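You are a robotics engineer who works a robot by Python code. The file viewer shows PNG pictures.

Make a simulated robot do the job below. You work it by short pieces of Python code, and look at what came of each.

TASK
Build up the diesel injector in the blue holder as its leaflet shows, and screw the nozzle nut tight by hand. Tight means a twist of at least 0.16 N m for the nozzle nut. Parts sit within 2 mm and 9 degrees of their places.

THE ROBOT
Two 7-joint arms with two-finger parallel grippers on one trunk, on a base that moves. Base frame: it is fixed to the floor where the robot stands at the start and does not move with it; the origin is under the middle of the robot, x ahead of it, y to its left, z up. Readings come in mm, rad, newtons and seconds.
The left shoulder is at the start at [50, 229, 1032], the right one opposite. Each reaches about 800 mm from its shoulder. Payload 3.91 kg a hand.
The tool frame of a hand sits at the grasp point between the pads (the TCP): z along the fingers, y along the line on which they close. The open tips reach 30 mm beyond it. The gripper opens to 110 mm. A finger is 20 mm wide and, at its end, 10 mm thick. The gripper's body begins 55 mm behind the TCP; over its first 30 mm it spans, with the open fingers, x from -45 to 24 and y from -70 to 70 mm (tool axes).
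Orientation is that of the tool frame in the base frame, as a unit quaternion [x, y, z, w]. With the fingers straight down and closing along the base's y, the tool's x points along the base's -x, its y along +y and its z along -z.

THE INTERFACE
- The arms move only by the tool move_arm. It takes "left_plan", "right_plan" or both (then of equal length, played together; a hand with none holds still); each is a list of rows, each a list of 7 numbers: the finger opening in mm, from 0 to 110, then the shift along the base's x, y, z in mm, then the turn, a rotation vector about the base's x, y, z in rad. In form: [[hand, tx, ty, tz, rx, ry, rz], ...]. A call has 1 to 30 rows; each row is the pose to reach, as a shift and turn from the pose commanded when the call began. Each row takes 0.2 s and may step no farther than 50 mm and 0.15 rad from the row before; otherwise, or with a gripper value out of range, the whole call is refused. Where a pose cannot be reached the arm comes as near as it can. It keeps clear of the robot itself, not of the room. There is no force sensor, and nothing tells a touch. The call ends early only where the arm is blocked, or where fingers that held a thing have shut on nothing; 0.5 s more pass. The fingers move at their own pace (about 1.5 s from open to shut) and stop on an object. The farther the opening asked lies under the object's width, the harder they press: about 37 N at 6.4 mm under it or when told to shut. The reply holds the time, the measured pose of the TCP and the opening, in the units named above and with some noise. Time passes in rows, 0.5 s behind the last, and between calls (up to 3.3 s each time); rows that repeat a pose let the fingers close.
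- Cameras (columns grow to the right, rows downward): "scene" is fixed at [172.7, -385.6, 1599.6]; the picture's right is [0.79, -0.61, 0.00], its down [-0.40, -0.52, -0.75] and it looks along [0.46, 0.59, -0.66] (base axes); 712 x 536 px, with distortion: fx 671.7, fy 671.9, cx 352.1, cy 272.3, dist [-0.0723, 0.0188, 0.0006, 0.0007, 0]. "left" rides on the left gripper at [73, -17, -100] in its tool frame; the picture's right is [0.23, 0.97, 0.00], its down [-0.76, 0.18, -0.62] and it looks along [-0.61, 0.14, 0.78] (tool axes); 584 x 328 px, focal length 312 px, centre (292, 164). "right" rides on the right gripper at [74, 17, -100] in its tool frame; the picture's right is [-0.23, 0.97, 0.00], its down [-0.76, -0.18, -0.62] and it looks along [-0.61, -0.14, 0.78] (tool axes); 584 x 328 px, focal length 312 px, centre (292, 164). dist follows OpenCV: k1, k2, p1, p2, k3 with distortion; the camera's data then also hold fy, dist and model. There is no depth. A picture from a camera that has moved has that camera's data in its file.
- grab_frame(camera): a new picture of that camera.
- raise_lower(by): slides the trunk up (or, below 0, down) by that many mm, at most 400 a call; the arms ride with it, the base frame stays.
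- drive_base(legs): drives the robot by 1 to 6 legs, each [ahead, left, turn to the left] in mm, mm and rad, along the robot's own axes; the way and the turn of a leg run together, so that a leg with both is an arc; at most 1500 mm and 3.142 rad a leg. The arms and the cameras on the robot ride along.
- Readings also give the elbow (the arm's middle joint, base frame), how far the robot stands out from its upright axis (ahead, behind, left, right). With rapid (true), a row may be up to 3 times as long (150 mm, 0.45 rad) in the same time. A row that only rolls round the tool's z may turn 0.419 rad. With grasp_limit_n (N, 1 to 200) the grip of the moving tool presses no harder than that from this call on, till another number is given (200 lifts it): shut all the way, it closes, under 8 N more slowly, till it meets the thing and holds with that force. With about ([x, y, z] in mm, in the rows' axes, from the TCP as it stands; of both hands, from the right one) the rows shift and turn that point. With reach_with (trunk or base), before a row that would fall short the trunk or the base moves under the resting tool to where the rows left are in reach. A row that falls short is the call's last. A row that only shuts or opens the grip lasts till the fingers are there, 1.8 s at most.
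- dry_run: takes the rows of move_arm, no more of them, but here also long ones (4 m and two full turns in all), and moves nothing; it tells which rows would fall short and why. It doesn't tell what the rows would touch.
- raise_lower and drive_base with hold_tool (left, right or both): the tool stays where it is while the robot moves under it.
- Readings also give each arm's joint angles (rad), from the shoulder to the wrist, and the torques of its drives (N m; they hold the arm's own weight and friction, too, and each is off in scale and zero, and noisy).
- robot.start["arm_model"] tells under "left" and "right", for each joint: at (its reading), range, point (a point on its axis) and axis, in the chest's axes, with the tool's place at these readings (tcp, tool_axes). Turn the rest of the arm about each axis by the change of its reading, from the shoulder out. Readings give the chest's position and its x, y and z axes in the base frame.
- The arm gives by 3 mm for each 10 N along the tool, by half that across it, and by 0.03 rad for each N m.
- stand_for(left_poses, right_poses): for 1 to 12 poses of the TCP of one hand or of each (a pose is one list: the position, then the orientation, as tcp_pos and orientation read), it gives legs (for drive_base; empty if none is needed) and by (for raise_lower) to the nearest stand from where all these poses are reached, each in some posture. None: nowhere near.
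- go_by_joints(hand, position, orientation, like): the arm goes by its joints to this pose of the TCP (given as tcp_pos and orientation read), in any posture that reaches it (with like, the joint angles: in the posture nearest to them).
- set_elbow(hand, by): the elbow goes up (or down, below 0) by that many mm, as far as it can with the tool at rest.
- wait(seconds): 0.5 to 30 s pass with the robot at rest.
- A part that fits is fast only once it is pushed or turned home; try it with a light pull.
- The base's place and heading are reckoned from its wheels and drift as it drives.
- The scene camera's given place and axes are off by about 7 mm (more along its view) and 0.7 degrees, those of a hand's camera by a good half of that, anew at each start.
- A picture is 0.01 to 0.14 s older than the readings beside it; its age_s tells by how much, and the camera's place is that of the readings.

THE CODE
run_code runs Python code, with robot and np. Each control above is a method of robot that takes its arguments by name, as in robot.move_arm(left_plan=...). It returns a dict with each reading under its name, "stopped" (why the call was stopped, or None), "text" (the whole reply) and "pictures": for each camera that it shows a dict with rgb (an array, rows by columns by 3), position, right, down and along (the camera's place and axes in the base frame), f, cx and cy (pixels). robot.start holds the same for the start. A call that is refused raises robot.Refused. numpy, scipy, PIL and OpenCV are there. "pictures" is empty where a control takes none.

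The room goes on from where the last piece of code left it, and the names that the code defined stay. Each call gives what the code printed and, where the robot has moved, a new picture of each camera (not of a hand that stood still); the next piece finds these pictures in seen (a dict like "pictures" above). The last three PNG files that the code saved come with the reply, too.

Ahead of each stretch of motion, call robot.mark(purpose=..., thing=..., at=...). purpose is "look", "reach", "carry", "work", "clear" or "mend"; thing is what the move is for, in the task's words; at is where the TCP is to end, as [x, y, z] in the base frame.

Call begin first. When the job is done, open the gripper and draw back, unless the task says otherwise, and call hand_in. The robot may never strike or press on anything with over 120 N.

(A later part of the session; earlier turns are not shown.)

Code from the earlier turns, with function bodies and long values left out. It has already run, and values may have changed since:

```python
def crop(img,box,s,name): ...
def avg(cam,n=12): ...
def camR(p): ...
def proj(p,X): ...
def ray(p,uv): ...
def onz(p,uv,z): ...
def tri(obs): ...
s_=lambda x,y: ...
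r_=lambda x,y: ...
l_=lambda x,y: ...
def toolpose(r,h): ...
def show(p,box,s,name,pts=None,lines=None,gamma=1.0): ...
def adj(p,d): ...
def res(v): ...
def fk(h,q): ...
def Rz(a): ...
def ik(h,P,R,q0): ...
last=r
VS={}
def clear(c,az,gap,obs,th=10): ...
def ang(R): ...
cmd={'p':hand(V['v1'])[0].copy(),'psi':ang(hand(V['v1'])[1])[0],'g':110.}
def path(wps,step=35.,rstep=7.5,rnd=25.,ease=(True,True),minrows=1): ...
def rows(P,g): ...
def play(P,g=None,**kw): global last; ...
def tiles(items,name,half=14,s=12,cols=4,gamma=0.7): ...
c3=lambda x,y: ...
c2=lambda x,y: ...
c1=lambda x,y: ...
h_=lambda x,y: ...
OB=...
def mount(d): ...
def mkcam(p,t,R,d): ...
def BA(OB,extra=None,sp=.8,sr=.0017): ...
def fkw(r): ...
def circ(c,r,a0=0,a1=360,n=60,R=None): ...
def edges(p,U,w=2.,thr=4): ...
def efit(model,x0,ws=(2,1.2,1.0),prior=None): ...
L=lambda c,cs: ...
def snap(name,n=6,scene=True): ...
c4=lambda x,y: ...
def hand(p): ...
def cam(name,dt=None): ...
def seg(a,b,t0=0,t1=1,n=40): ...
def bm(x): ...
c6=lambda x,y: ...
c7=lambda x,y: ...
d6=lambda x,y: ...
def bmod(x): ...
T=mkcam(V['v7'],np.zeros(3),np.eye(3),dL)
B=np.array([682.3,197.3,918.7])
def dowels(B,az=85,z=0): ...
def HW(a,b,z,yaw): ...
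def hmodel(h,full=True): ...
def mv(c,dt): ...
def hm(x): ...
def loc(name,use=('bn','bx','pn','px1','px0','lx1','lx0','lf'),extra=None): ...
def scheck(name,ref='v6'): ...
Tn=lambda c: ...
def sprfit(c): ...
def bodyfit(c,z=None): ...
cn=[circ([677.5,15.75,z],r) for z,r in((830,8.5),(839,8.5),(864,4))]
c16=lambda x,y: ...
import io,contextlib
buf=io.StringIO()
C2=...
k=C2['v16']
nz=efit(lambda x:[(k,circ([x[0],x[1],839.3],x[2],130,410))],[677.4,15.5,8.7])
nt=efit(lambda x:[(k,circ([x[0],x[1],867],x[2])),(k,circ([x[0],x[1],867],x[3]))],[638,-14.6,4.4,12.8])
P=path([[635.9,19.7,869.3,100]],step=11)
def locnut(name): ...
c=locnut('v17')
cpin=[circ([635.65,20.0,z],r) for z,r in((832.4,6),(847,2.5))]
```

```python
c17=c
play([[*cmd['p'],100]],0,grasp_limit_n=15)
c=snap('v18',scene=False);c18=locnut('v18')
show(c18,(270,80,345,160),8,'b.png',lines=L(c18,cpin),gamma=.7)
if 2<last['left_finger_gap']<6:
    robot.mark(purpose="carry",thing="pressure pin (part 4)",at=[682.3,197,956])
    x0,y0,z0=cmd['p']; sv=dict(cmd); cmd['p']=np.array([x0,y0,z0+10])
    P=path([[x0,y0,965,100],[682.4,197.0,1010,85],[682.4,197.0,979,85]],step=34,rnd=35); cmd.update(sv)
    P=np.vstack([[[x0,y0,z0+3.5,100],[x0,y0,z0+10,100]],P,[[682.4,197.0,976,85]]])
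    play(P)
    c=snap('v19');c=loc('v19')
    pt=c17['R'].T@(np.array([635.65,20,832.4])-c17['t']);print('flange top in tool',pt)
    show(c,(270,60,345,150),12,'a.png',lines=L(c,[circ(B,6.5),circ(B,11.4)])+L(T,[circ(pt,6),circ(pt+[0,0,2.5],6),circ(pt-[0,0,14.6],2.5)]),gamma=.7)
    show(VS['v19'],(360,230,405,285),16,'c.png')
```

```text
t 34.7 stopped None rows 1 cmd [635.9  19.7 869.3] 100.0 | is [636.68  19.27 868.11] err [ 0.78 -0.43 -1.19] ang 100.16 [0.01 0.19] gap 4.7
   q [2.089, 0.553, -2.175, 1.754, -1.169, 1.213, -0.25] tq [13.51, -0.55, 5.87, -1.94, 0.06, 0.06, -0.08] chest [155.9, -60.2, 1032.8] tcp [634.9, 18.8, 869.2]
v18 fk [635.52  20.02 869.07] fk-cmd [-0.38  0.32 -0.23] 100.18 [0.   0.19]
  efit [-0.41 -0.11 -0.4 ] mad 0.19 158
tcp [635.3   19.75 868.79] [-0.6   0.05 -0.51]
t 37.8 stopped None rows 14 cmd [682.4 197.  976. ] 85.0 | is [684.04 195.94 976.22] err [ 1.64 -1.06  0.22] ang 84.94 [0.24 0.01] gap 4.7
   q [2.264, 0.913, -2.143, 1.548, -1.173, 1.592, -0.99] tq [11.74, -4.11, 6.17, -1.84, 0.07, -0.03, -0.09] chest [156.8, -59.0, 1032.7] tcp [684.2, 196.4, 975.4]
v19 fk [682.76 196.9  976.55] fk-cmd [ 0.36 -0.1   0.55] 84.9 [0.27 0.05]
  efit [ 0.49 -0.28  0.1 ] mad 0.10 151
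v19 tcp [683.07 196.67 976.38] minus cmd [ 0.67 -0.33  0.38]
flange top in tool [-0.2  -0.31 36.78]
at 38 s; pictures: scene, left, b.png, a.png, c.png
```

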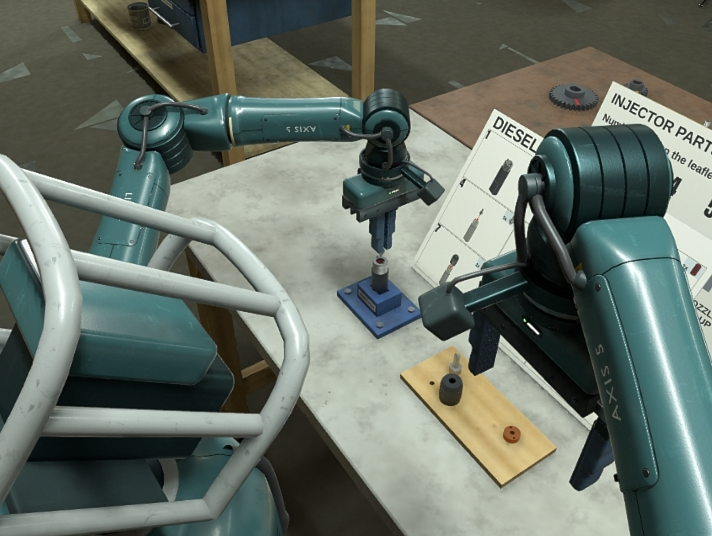

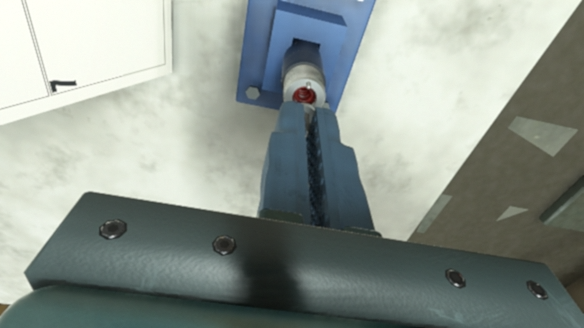

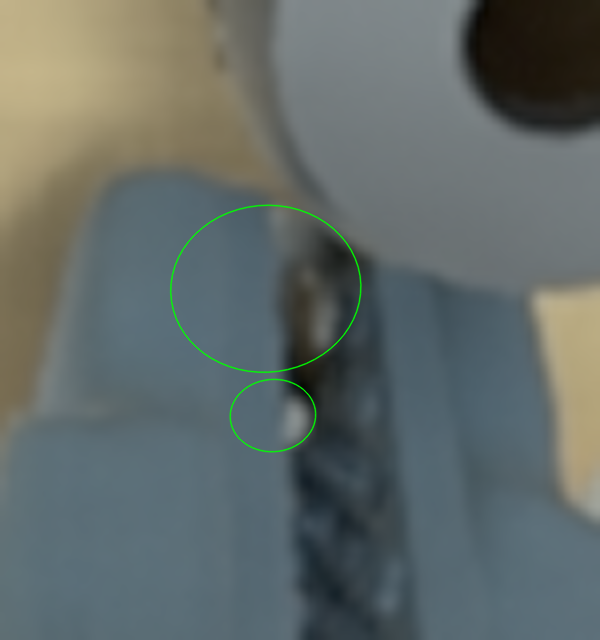

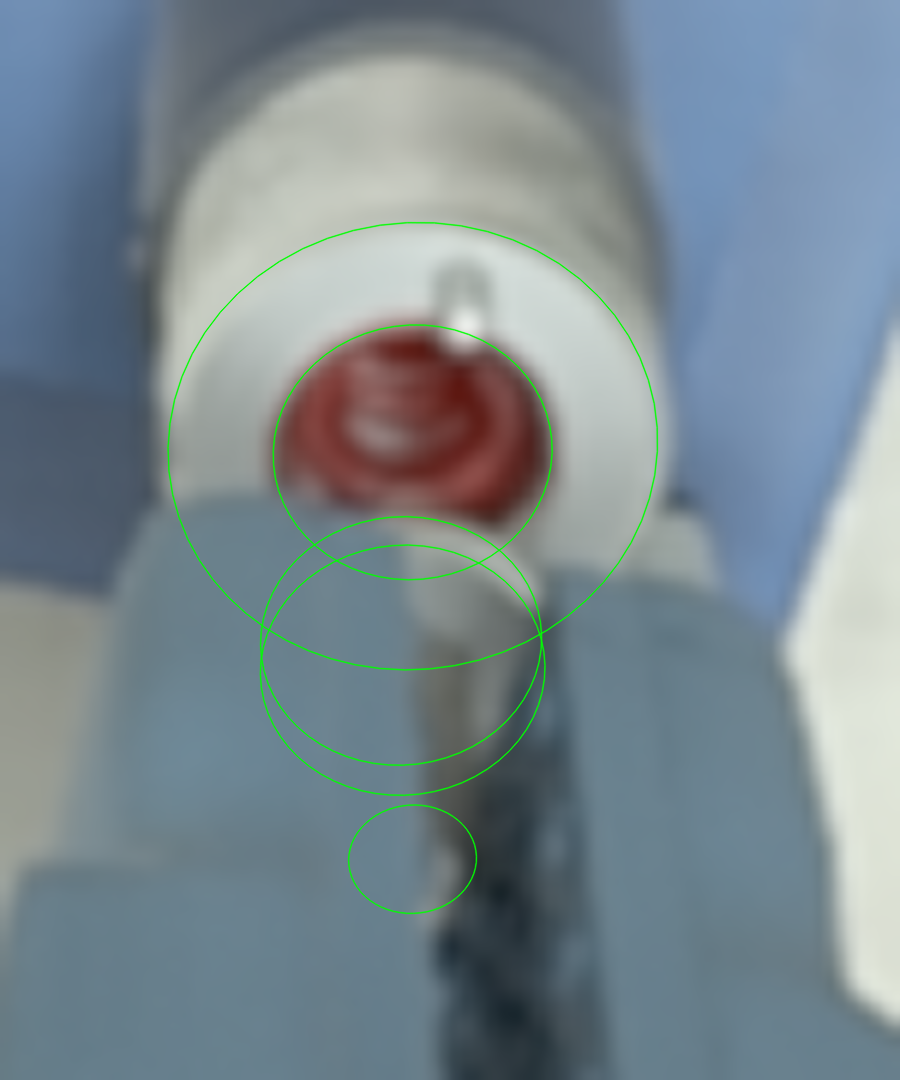

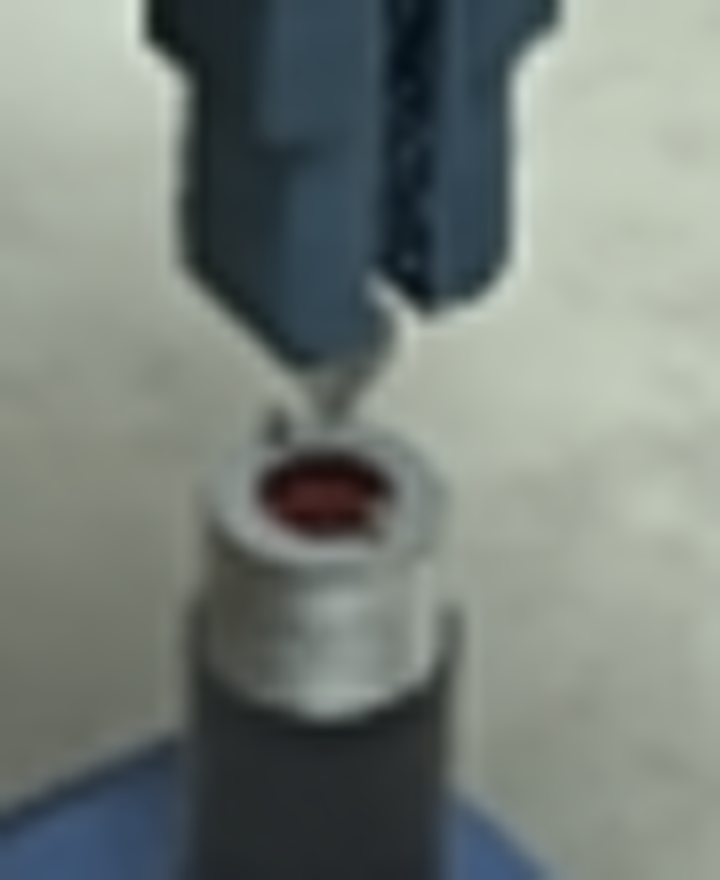

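```python
xy=[682.0,197.0]
play([[*xy,z,85] for z in (973.5,969,965,962,960.3)])
c=snap('v20');c=loc('v20')
print('flange bottom - bore',c['t']+c['R']@[-.2,0,39.2]-B)
pt[1]=0
show(c,(270,70,345,160),12,'a.png',lines=L(c,[circ(B+[0,.15,0],6.5),circ(B+[0,.15,0],11.3)])+L(T,[circ(pt,6),circ(pt-[0,0,14.6],2.5)]),gamma=.7)
```

```text
t 39.2 stopped None rows 5 cmd [682.  197.  960.3] 85.0 | is [683.57 194.85 960.71] err [ 1.57 -2.15  0.41] ang 84.92 [ 0.25 -0.06] gap 4.7
   q [2.241, 0.927, -2.149, 1.574, -1.192, 1.56, -0.977] tq [11.49, -3.56, 6.45, -1.85, 0.01, -0.02, -0.13] chest [156.7, -59.0, 1032.7] tcp [682.3, 195.2, 960.2]
v20 fk [681.94 196.86 960.96] fk-cmd [-0.06 -0.14  0.66] 85.02 [0.23 0.01]
  efit [-0.07 -0.54  0.92] mad 0.09 151
v20 tcp [681.9  196.39 961.55] minus cmd [-0.1  -0.61  1.25]
flange bottom - bore [-0.38 -0.54  3.65]
at 39 s; pictures: scene, left, a.png
```

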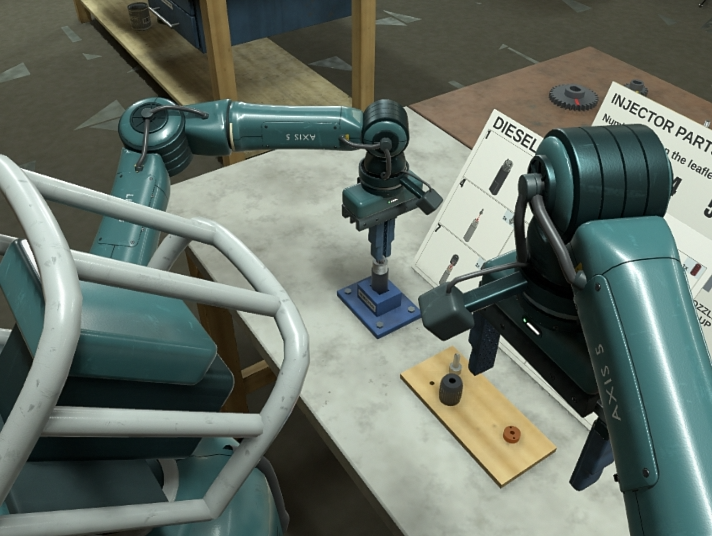

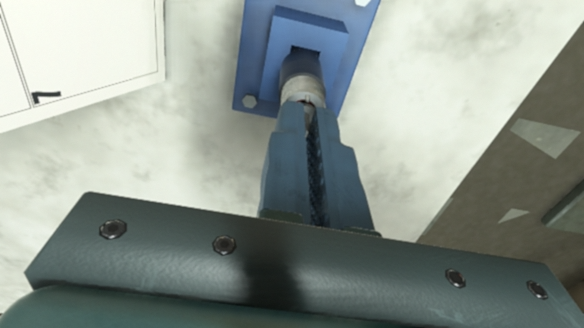

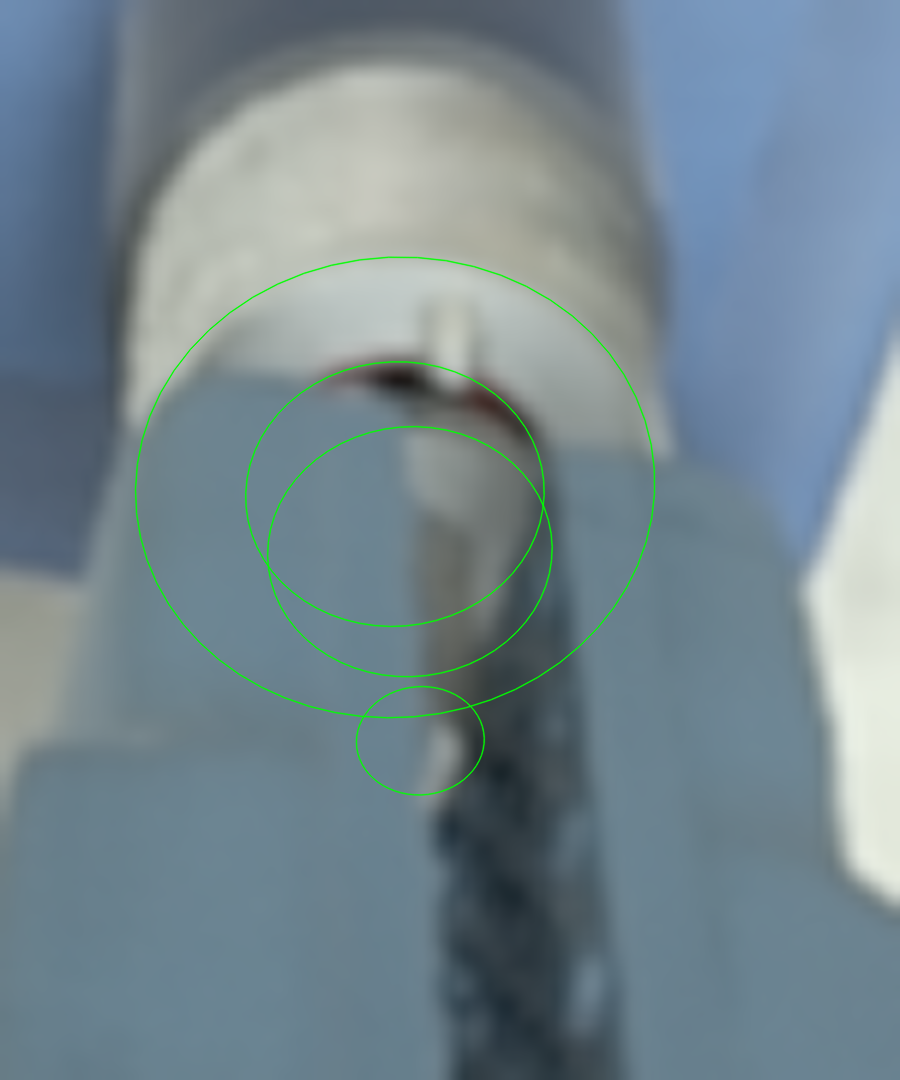

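```python
xy=[682.35,197.35]
play([[*xy,z,85] for z in (959,957,955.0)])
c=snap('v21');c=loc('v21')
print('flange bottom - bore',c['t']+c['R']@[-.2,0,39.2]-B)
show(c,(270,70,345,160),12,'a.png',lines=L(c,[circ(B+[0,.15,0],6.5),circ(B+[0,.15,0],11.3)])+L(T,[circ(pt,6),circ(pt-[0,0,14.6],2.5)]),gamma=.7)
```

```text
t 40.1 stopped None rows 3 cmd [682.35 197.35 955.  ] 85.0 | is [681.87 195.86 955.44] err [-0.48 -1.49  0.44] ang 84.95 [ 0.2  -0.08] gap 4.7
   q [2.232, 0.934, -2.15, 1.581, -1.199, 1.55, -0.977] tq [11.75, -3.62, 6.23, -1.58, -0.04, 0.09, -0.1] chest [156.7, -59.0, 1032.7] tcp [681.8, 197.3, 956.3]
v21 fk [681.75 197.82 955.56] fk-cmd [-0.6   0.47  0.56] 84.97 [0.14 0.02]
  efit [-0.2  -0.2   0.47] mad 0.10 151
v21 tcp [681.85 197.38 955.75] minus cmd [-0.5   0.03  0.75]
flange bottom - bore [-0.43  0.39 -2.15]
at 40 s; pictures: scene, left, a.png
```

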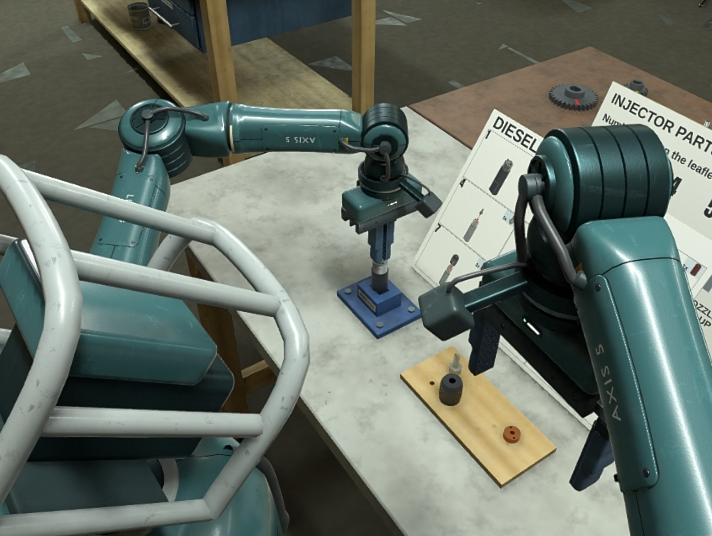

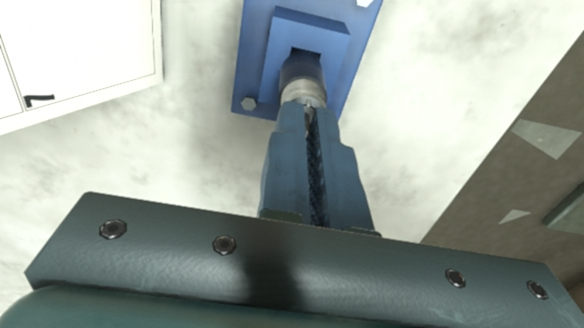

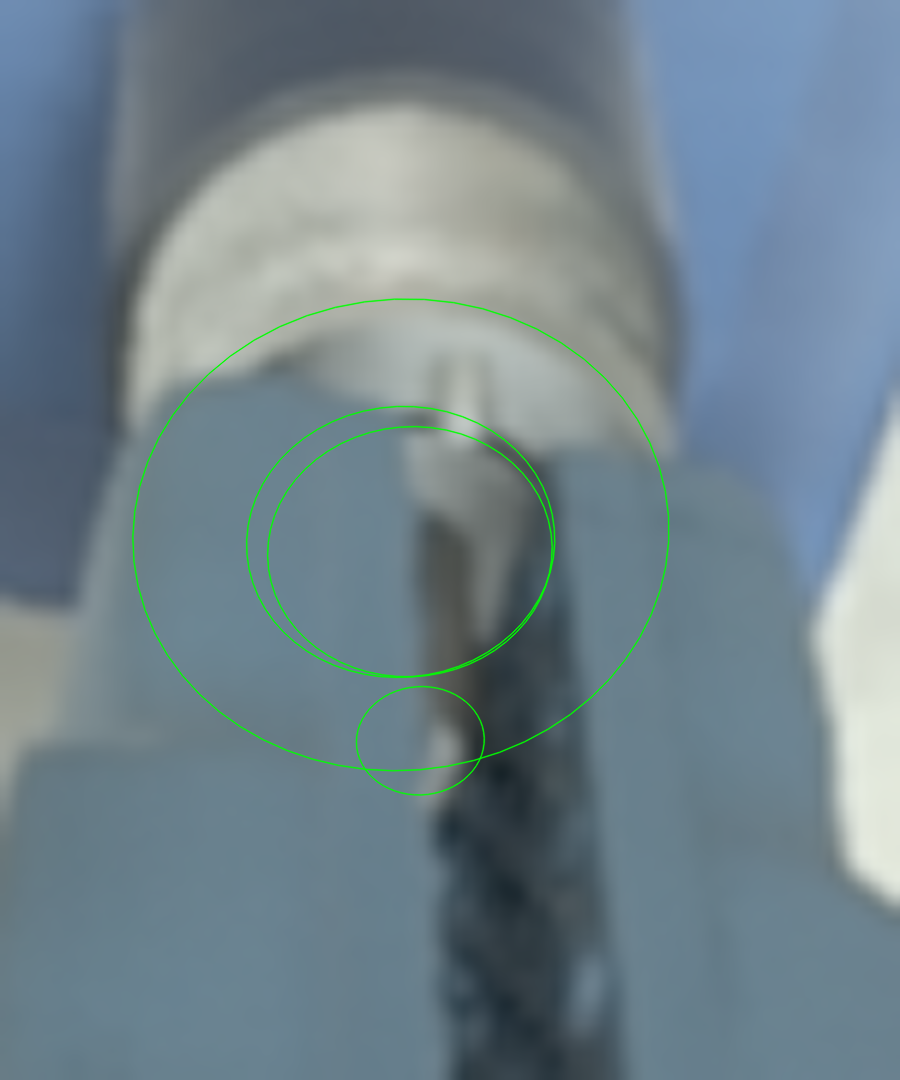

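```python
robot.mark(purpose="clear",thing="pressure pin (part 4)",at=[*xy,988])
P=np.vstack([[[*cmd['p'],85]],path([[*xy,988,85]],step=18)])
play(P,[14]+[33]*(len(P)-1))
c=snap('v22',10);c=loc('v22',use=('bn','bx','pn','px1','px0','lx1','lx0','lf'));c22=c
B=np.array([682.25,197.45,918.7])
show(c,(265,50,345,130),13,'a.png',lines=L(c,[circ(B,6.5),circ(B,11.3),circ(B+[0,0,14.3],2.5)]+dowels(B)),gamma=1)
show(c,(265,50,345,130),13,'b.png',gamma=1.3)
show(VS['v22'],(360,235,405,290),16,'c.png',lines=L(VS['v22'],[circ(B,11.3),circ(B+[0,0,14.3],2.5)]))
scheck('v22','v10')
```

```text
t 41.8 stopped None rows 5 cmd [682.35 197.35 988.  ] 85.0 | is [682.38 197.4  988.81] err [0.03 0.05 0.81] ang 84.93 [ 0.17 -0.01] gap 33.7
   q [2.271, 0.913, -2.115, 1.534, -1.169, 1.625, -0.991] tq [11.82, -5.01, 6.05, -1.9, 0.08, 0.02, -0.09] chest [156.8, -59.0, 1032.7] tcp [682.2, 196.0, 988.4]
v22 fk [681.99 197.01 989.43] fk-cmd [-0.36 -0.34  1.43] 84.95 [ 0.06 -0.09]
  efit [ 0.02  0.13 -0.58] mad 0.09 147
v22 tcp [682.01 197.14 988.85] minus cmd [-0.34 -0.21  0.85]
{'pin': (0, 2, 0.68), 'noz': (0, 0, 1.0), 'nut': (0, 0, 1.0), 'spring': (-24, -28, 0.54), 'disc': (0, 0, 1.0), 'body': (0, 0, 0.85)}
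at 42 s; pictures: scene, left, a.png, b.png, c.png
```

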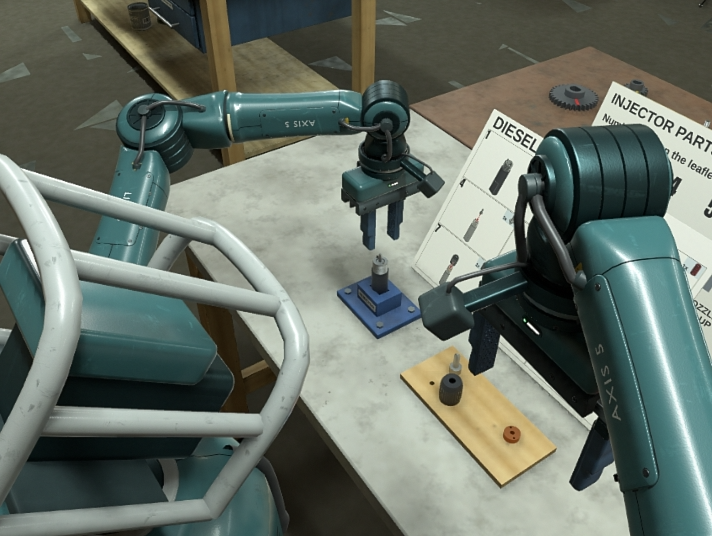

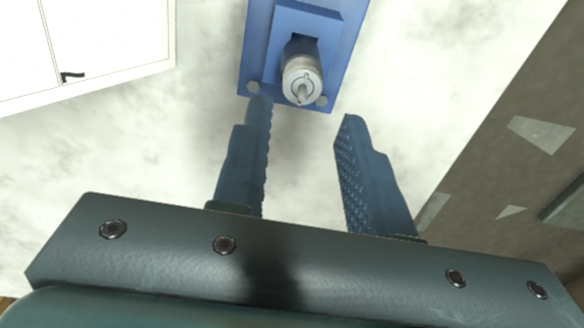

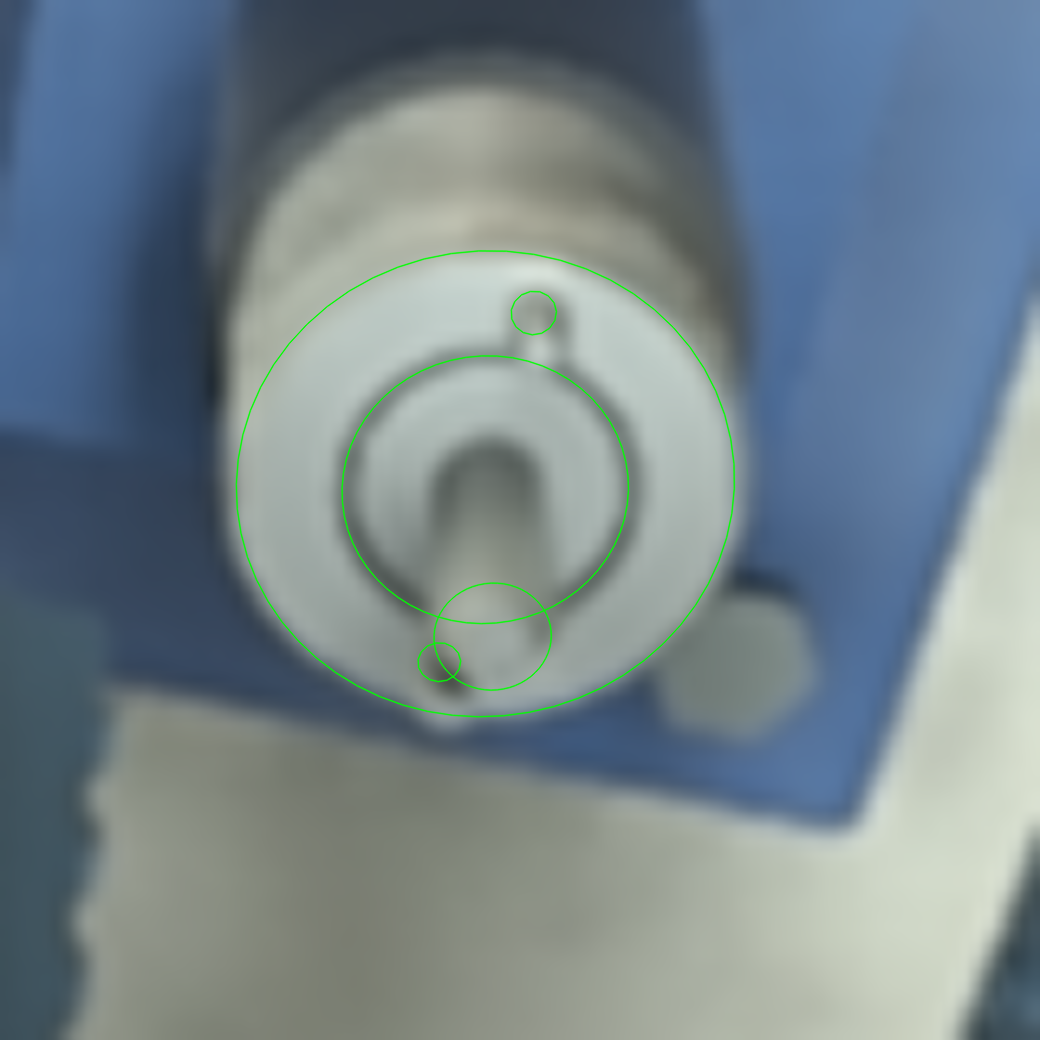

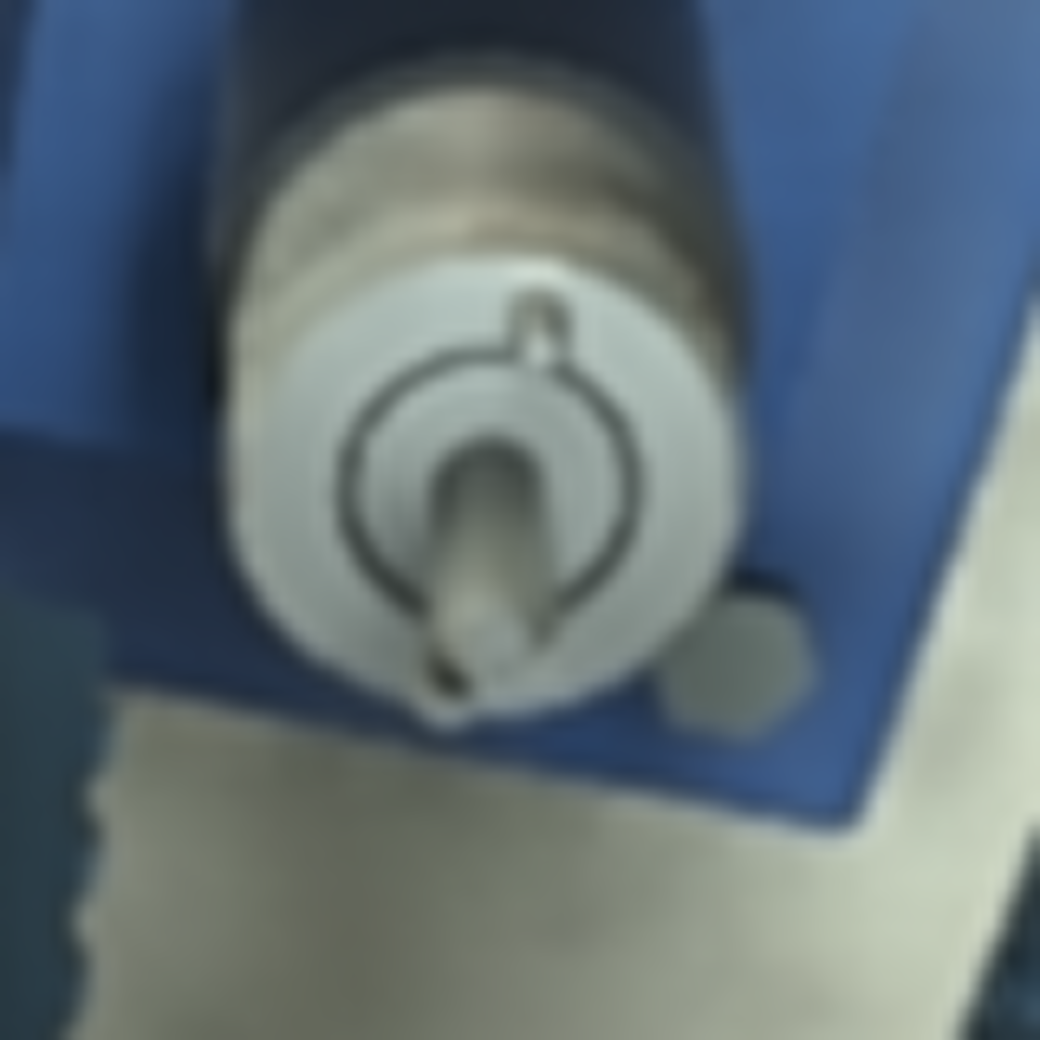

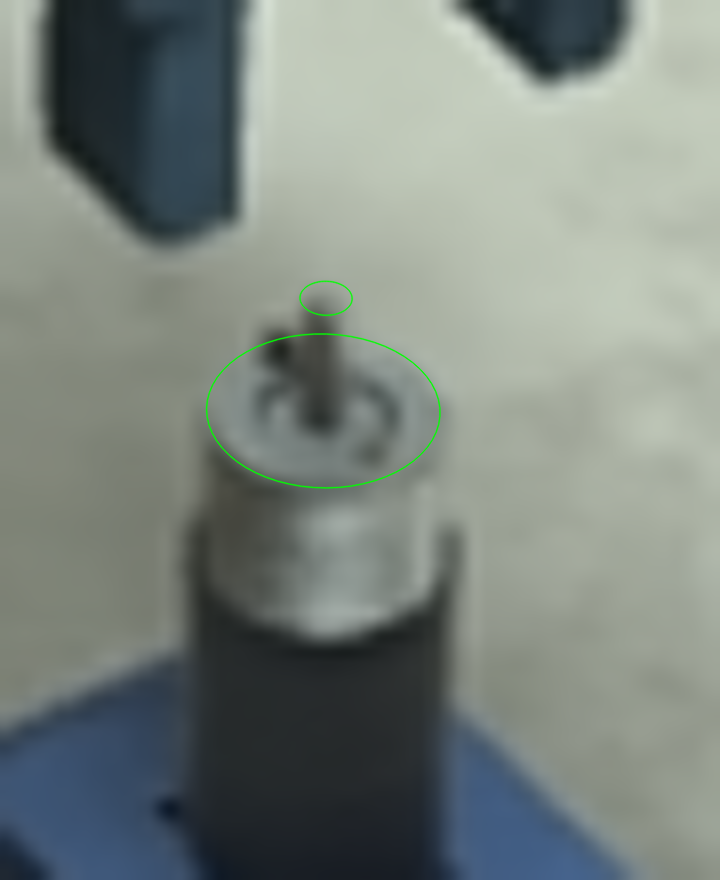

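```python
robot.mark(purpose="reach",thing="intermediate disc (part 5)",at=[657.4,-114.6,862])
P=path([[657.4,-114.6,950,56.1],[657.4,-114.6,888,56.1]],step=38,rnd=40)
play(P,33)
c=snap('v23')
def discfit(c,z=838.0,x0=(657.4,-114.6,56.1),arcs=((0,360),),sg=1):
    def m(x):
        u=8.69*np.array([np.cos(np.radians(x[2])),np.sin(np.radians(x[2])),0]);o=np.array([x[0],x[1],z])
        return [(c,circ(o,11.5,a,b,n=max(8,int((b-a)/8)))) for a,b in arcs]+[(c,circ(o,2.9,n=30)),(c,circ(o+u,1.15,n=20)),(c,circ(o-u,1.15,n=20))]
    x=efit(m,x0,ws=(2,1.2,1,1));return x,[P for _,P in m(x)]
dx,Ls=discfit(c)
show(c,(230,30,380,160),8,'a.png',lines=L(c,Ls))
```

```text
t 44.7 stopped None rows 12 cmd [ 657.4 -114.6  888. ] 56.1 | is [ 657.28 -114.75  887.91] err [-0.12 -0.15 -0.09] ang 56.27 [ 0.09 -0.21] gap 33.7
   q [1.95, 0.176, -1.984, 1.353, -1.126, 1.339, -0.962] tq [15.15, 0.99, 5.66, -2.46, -0.04, -0.06, -0.1] chest [156.7, -58.9, 1032.9] tcp [655.9, -117.0, 887.6]
v23 fk [ 656.97 -115.12  889.14] fk-cmd [-0.43 -0.52  1.14] 56.25 [-0.02 -0.31]
  efit [ 657.99 -114.08   56.07] mad 0.10 109
at 45 s; pictures: scene, left, a.png
```

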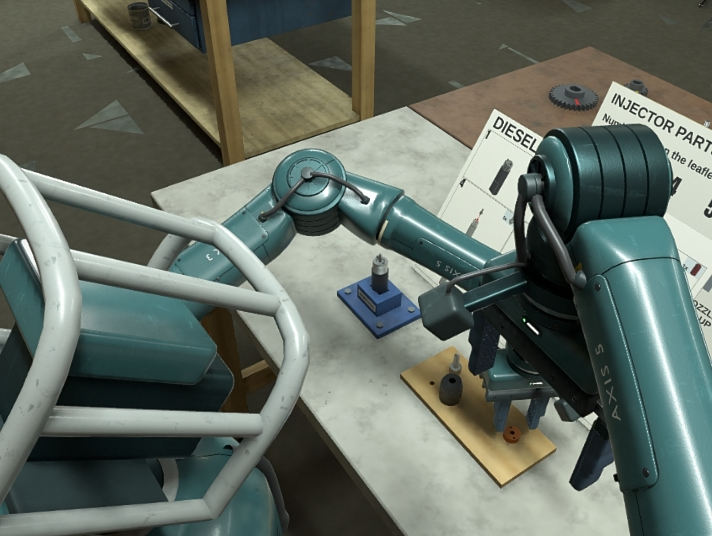

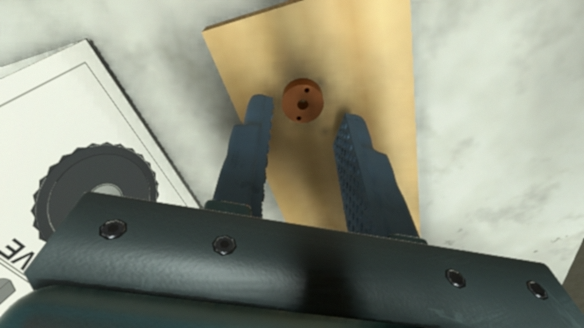

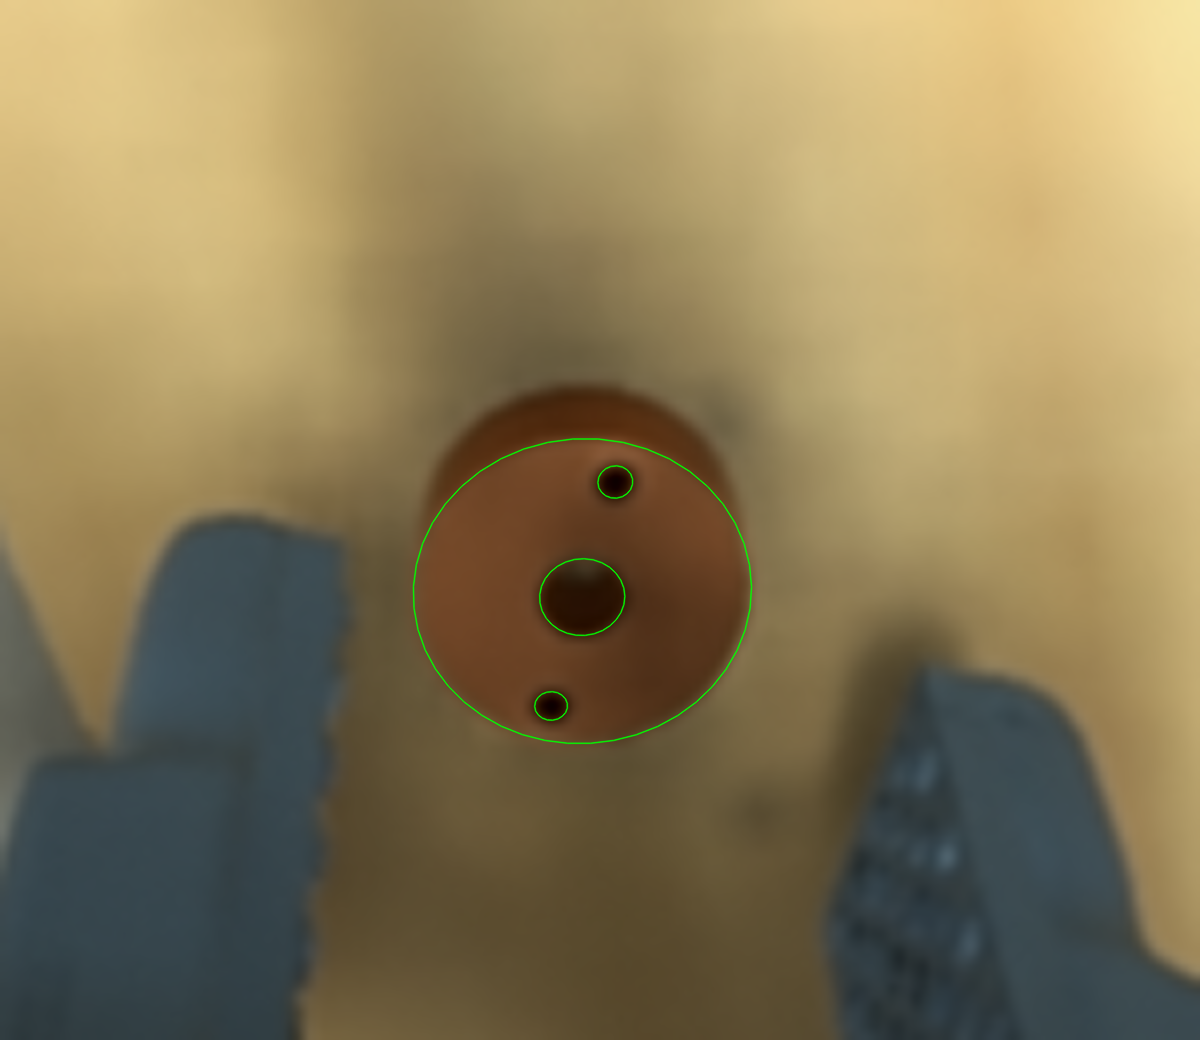

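```python
P=path([[657.7,-114.4,862.2,56.1]],step=10)
play(np.vstack([P,P[-1:]]),[33]*len(P)+[0],grasp_limit_n=15)
c=snap('v24');c24=c
dx,Ls=discfit(c,arcs=((15,90),(190,280)))
db=efit(lambda x:[(c,circ([dx[0],dx[1],x[0]],11.5,195,280))],[830])
show(c,(260,75,360,170),11,'a.png',lines=L(c,Ls+[circ([dx[0],dx[1],db[0]],11.5,195,280)]),gamma=.7)
print('disc top in tool',c['R'].T@(np.r_[dx[:2],838]-c['t']))
```

```text
t 46.9 stopped None rows 6 cmd [ 657.7 -114.4  862.2] 56.1 | is [ 658.5  -115.61  861.81] err [ 0.8  -1.21 -0.39] ang 56.27 [ 0.   -0.22] gap 22.3
   q [1.906, 0.173, -2.005, 1.358, -1.157, 1.297, -0.953] tq [15.48, 1.24, 5.53, -2.04, 0.06, 0.05, -0.1] chest [156.8, -59.0, 1032.9] tcp [658.2, -114.9, 863.4]
v24 fk [ 657.86 -114.53  862.63] fk-cmd [ 0.16 -0.13  0.43] 56.31 [ 0.02 -0.16]
  efit [ 658.06 -114.32   56.17] mad 0.10 89
  efit [829.5] mad 0.10 60
disc top in tool [-0.23 -0.09 24.42]
at 47 s; pictures: scene, left, a.png
```

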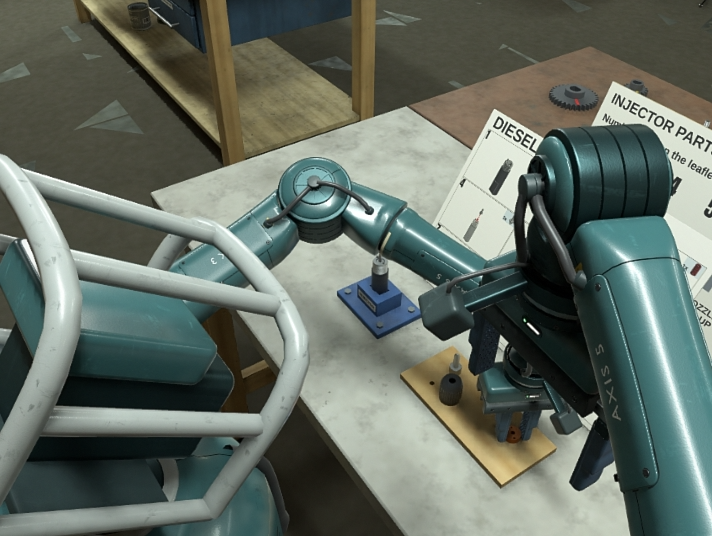

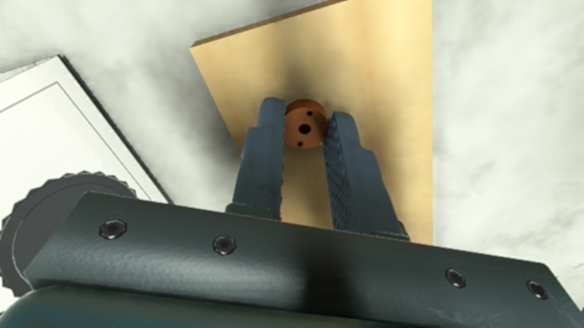

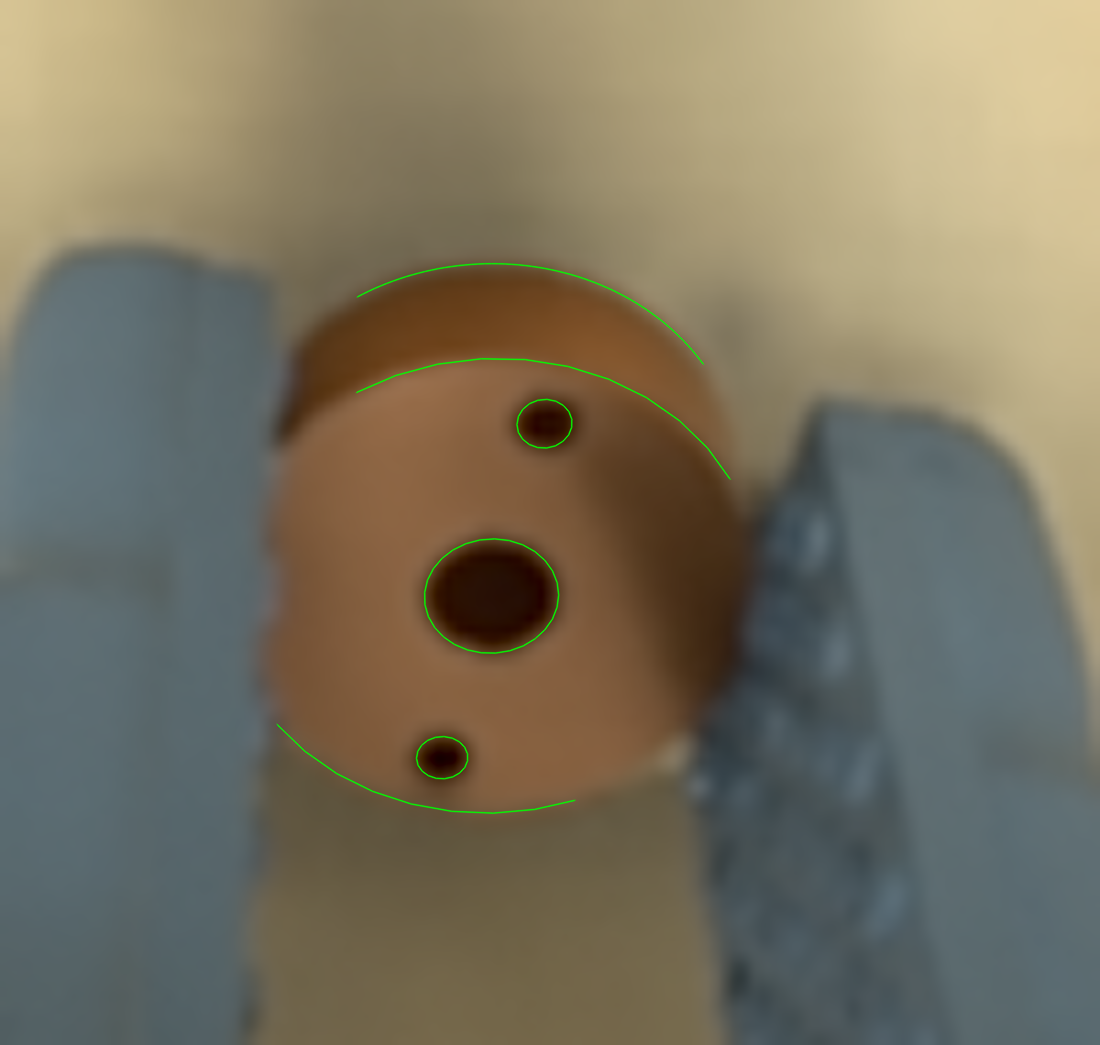

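```python
robot.mark(purpose="carry",thing="intermediate disc (part 5)",at=[682.3,197,951.2])
x0,y0,z0=cmd['p'];xy=[682.3,197.0]
P=path([[x0,y0,955,58],[*xy,1008,85.2],[*xy,975,85.2]],step=38,rnd=35)
P=np.vstack([P,[[*xy,971,85.2]]])
play(P)
c=snap('v25',10);c=loc('v25')
def dtool(c,zt=24.4):
    T_=Tn(c)
    def m(x):
        u=8.69*np.array([np.cos(np.radians(x[2])),np.sin(np.radians(x[2])),0]);o=np.array([x[0],x[1],zt])
        return [(T_,circ(o,11.5,-40,40,12)),(T_,circ(o,11.5,145,210,12)),(T_,circ(o,2.85,n=30)),(T_,circ(o+u,1.15,n=20)),(T_,circ(o-u,1.15,n=20))]
    x=efit(m,[-.2,-.1,0]); w=c['t']+c['R']@[x[0],x[1],zt+8.1]; u=-c['R']@[np.cos(np.radians(x[2])),np.sin(np.radians(x[2])),0]
    print('disc bottom - body',w-B,'az',np.degrees(np.arctan2(u[1],u[0])));return x,[P for _,P in m(x)]
dt_,Ls=dtool(c)
show(c,(260,60,360,160),11,'a.png',lines=L(c,[circ(B,6.5),circ(B,11.3)]+dowels(B,85.2)[1:])+L(T,Ls),gamma=.8)
```

```text
t 50.2 stopped None rows 15 cmd [682.3 197.  971. ] 85.2 | is [683.35 197.6  970.5 ] err [ 1.05  0.6  -0.5 ] ang 85.09 [ 0.24 -0.06] gap 22.3
   q [2.253, 0.922, -2.136, 1.555, -1.183, 1.588, -0.983] tq [11.96, -3.76, 6.32, -2.3, 0.11, -0.02, -0.16] chest [156.8, -58.9, 1032.2] tcp [682.4, 197.4, 972.2]
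v25 fk [682.52 198.06 972.47] fk-cmd [0.22 1.06 1.47] 85.18 [0.22 0.02]
  efit [ 0.12  0.12 -0.41] mad 0.10 151
v25 tcp [682.65 198.18 972.06] minus cmd [0.35 1.18 1.06]
  efit [-0.2  -0.06  0.39] mad 0.20 94
disc bottom - body [ 0.47  1.05 20.86] az 84.75922404371504
at 50 s; pictures: scene, left, a.png
```

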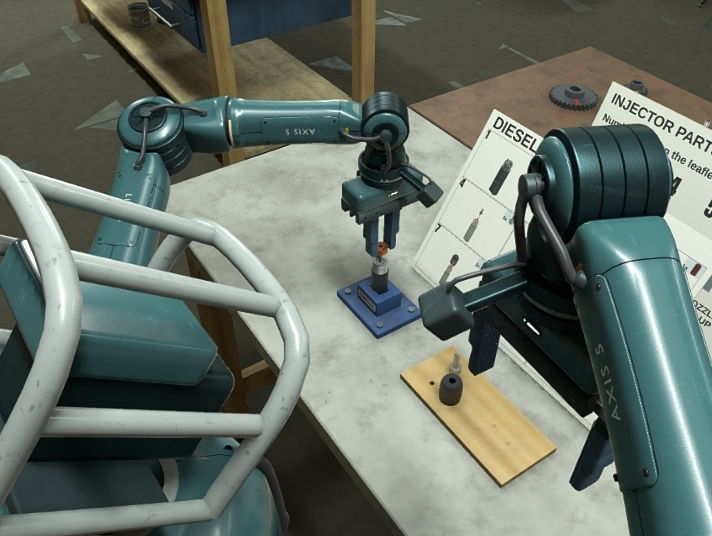

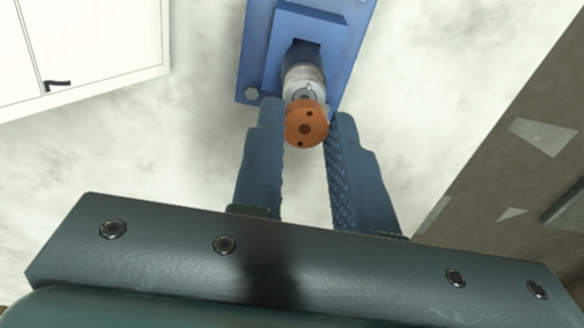

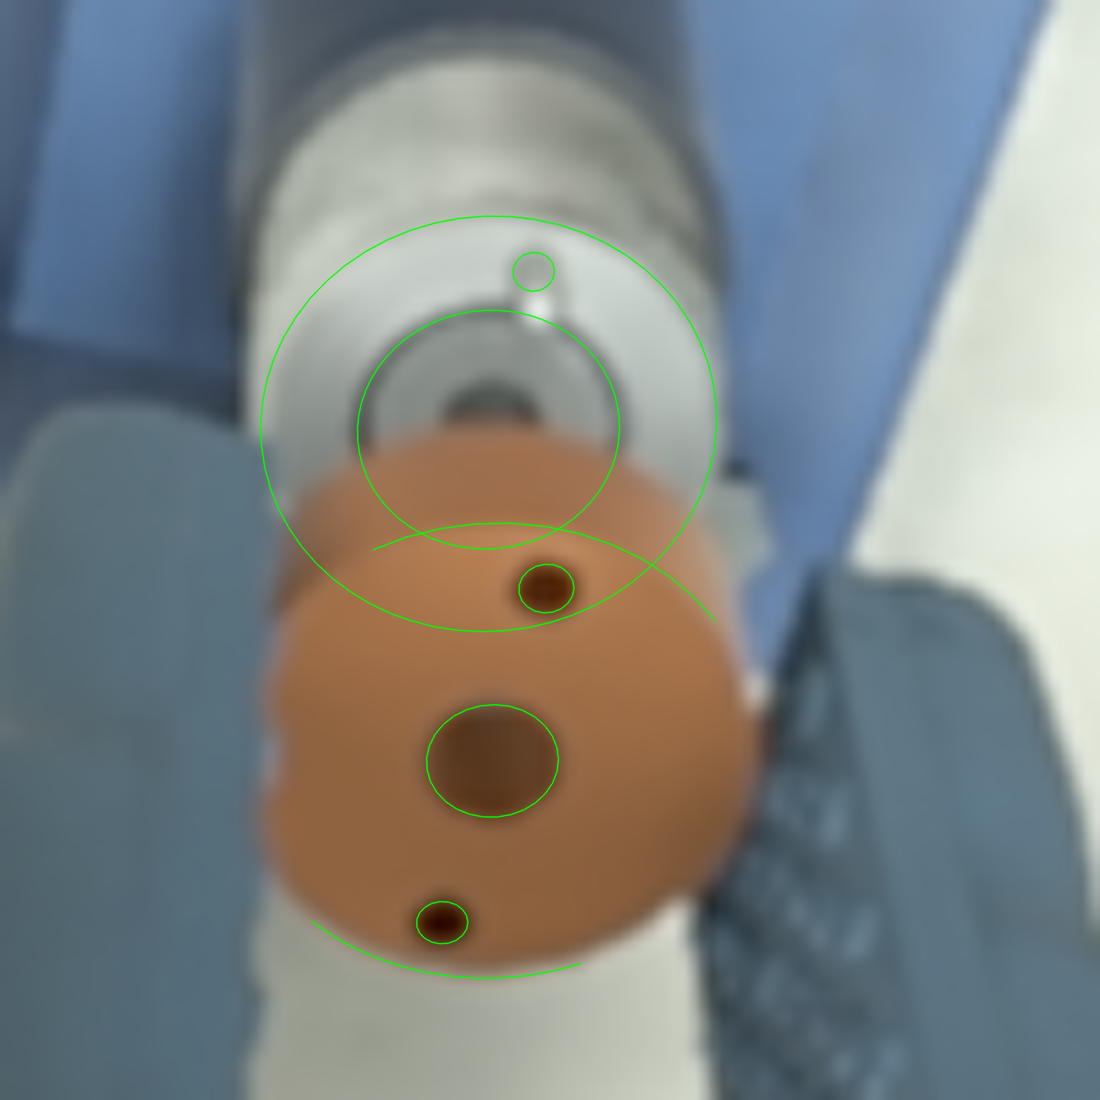

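```python
B=np.array([682.12,197.45,918.7])
xy=[682.2,196.75]
play([[*xy,969,85.4],[*xy,967.3,85.4]])
c=snap('v26',8);c=loc('v26');dt_,Ls=dtool(c)
```

```text
t 50.9 stopped None rows 2 cmd [682.2  196.75 967.3 ] 85.4 | is [682.84 196.52 968.23] err [ 0.64 -0.23  0.93] ang 85.13 [ 0.26 -0.03] gap 22.3
   q [2.248, 0.925, -2.138, 1.564, -1.189, 1.58, -0.979] tq [11.91, -3.97, 6.17, -1.65, 0.07, 0.01, -0.16] chest [156.8, -58.9, 1032.2] tcp [682.3, 195.7, 969.1]
v26 fk [681.99 197.72 968.5 ] fk-cmd [-0.21  0.97  1.2 ] 85.11 [ 0.33 -0.02]
  efit [ 0.43 -0.29 -0.42] mad 0.10 151
v26 tcp [682.42 197.43 968.09] minus cmd [0.22 0.68 0.79]
  efit [-0.2  -0.07  0.41] mad 0.18 94
disc bottom - body [ 0.4   0.34 16.89] az 84.70628029126624
at 51 s; pictures: scene, left
```

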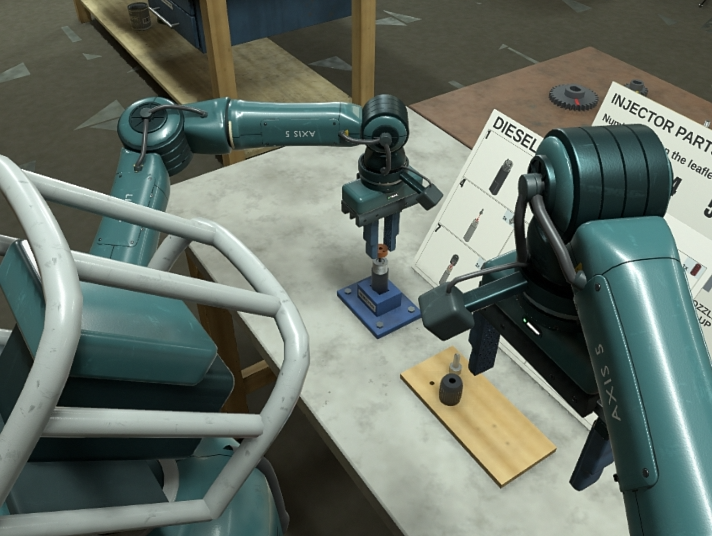

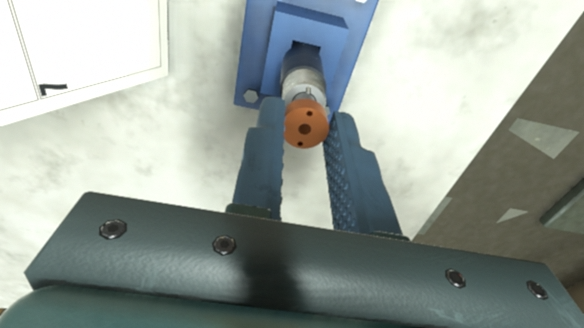

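```python
xy=[682.05,196.55]
play([[*xy,z,85.6] for z in (966,964.3,962.5,960,957.3)])
c=snap('v27',8);c=loc('v27');dt_,Ls=dtool(c)
show(c,(260,60,360,160),11,'a.png',lines=L(c,[circ(B,6.5),circ(B,11.3)]+dowels(B,85.2)[1:])+L(T,Ls),gamma=.8)
```

```text
t 52.2 stopped None rows 5 cmd [682.05 196.55 957.3 ] 85.6 | is [682.81 195.98 959.1 ] err [ 0.76 -0.57  1.8 ] ang 85.61 [ 0.17 -0.08] gap 22.3
   q [2.234, 0.93, -2.14, 1.58, -1.197, 1.56, -0.96] tq [11.89, -3.74, 6.22, -1.51, -0.01, -0.03, -0.06] chest [156.8, -59.0, 1032.2] tcp [682.7, 194.6, 959.2]
v27 fk [681.22 195.62 959.76] fk-cmd [-0.83 -0.93  2.46] 85.61 [ 0.19 -0.03]
  efit [ 0.37  0.49 -0.23] mad 0.10 150
v27 tcp [681.59 196.11 959.53] minus cmd [-0.46 -0.44  2.23]
  efit [-0.17 -0.1   0.28] mad 0.16 88
disc bottom - body [-0.39 -1.08  8.33] az 85.32714132708408
at 52 s; pictures: scene, left, a.png
```

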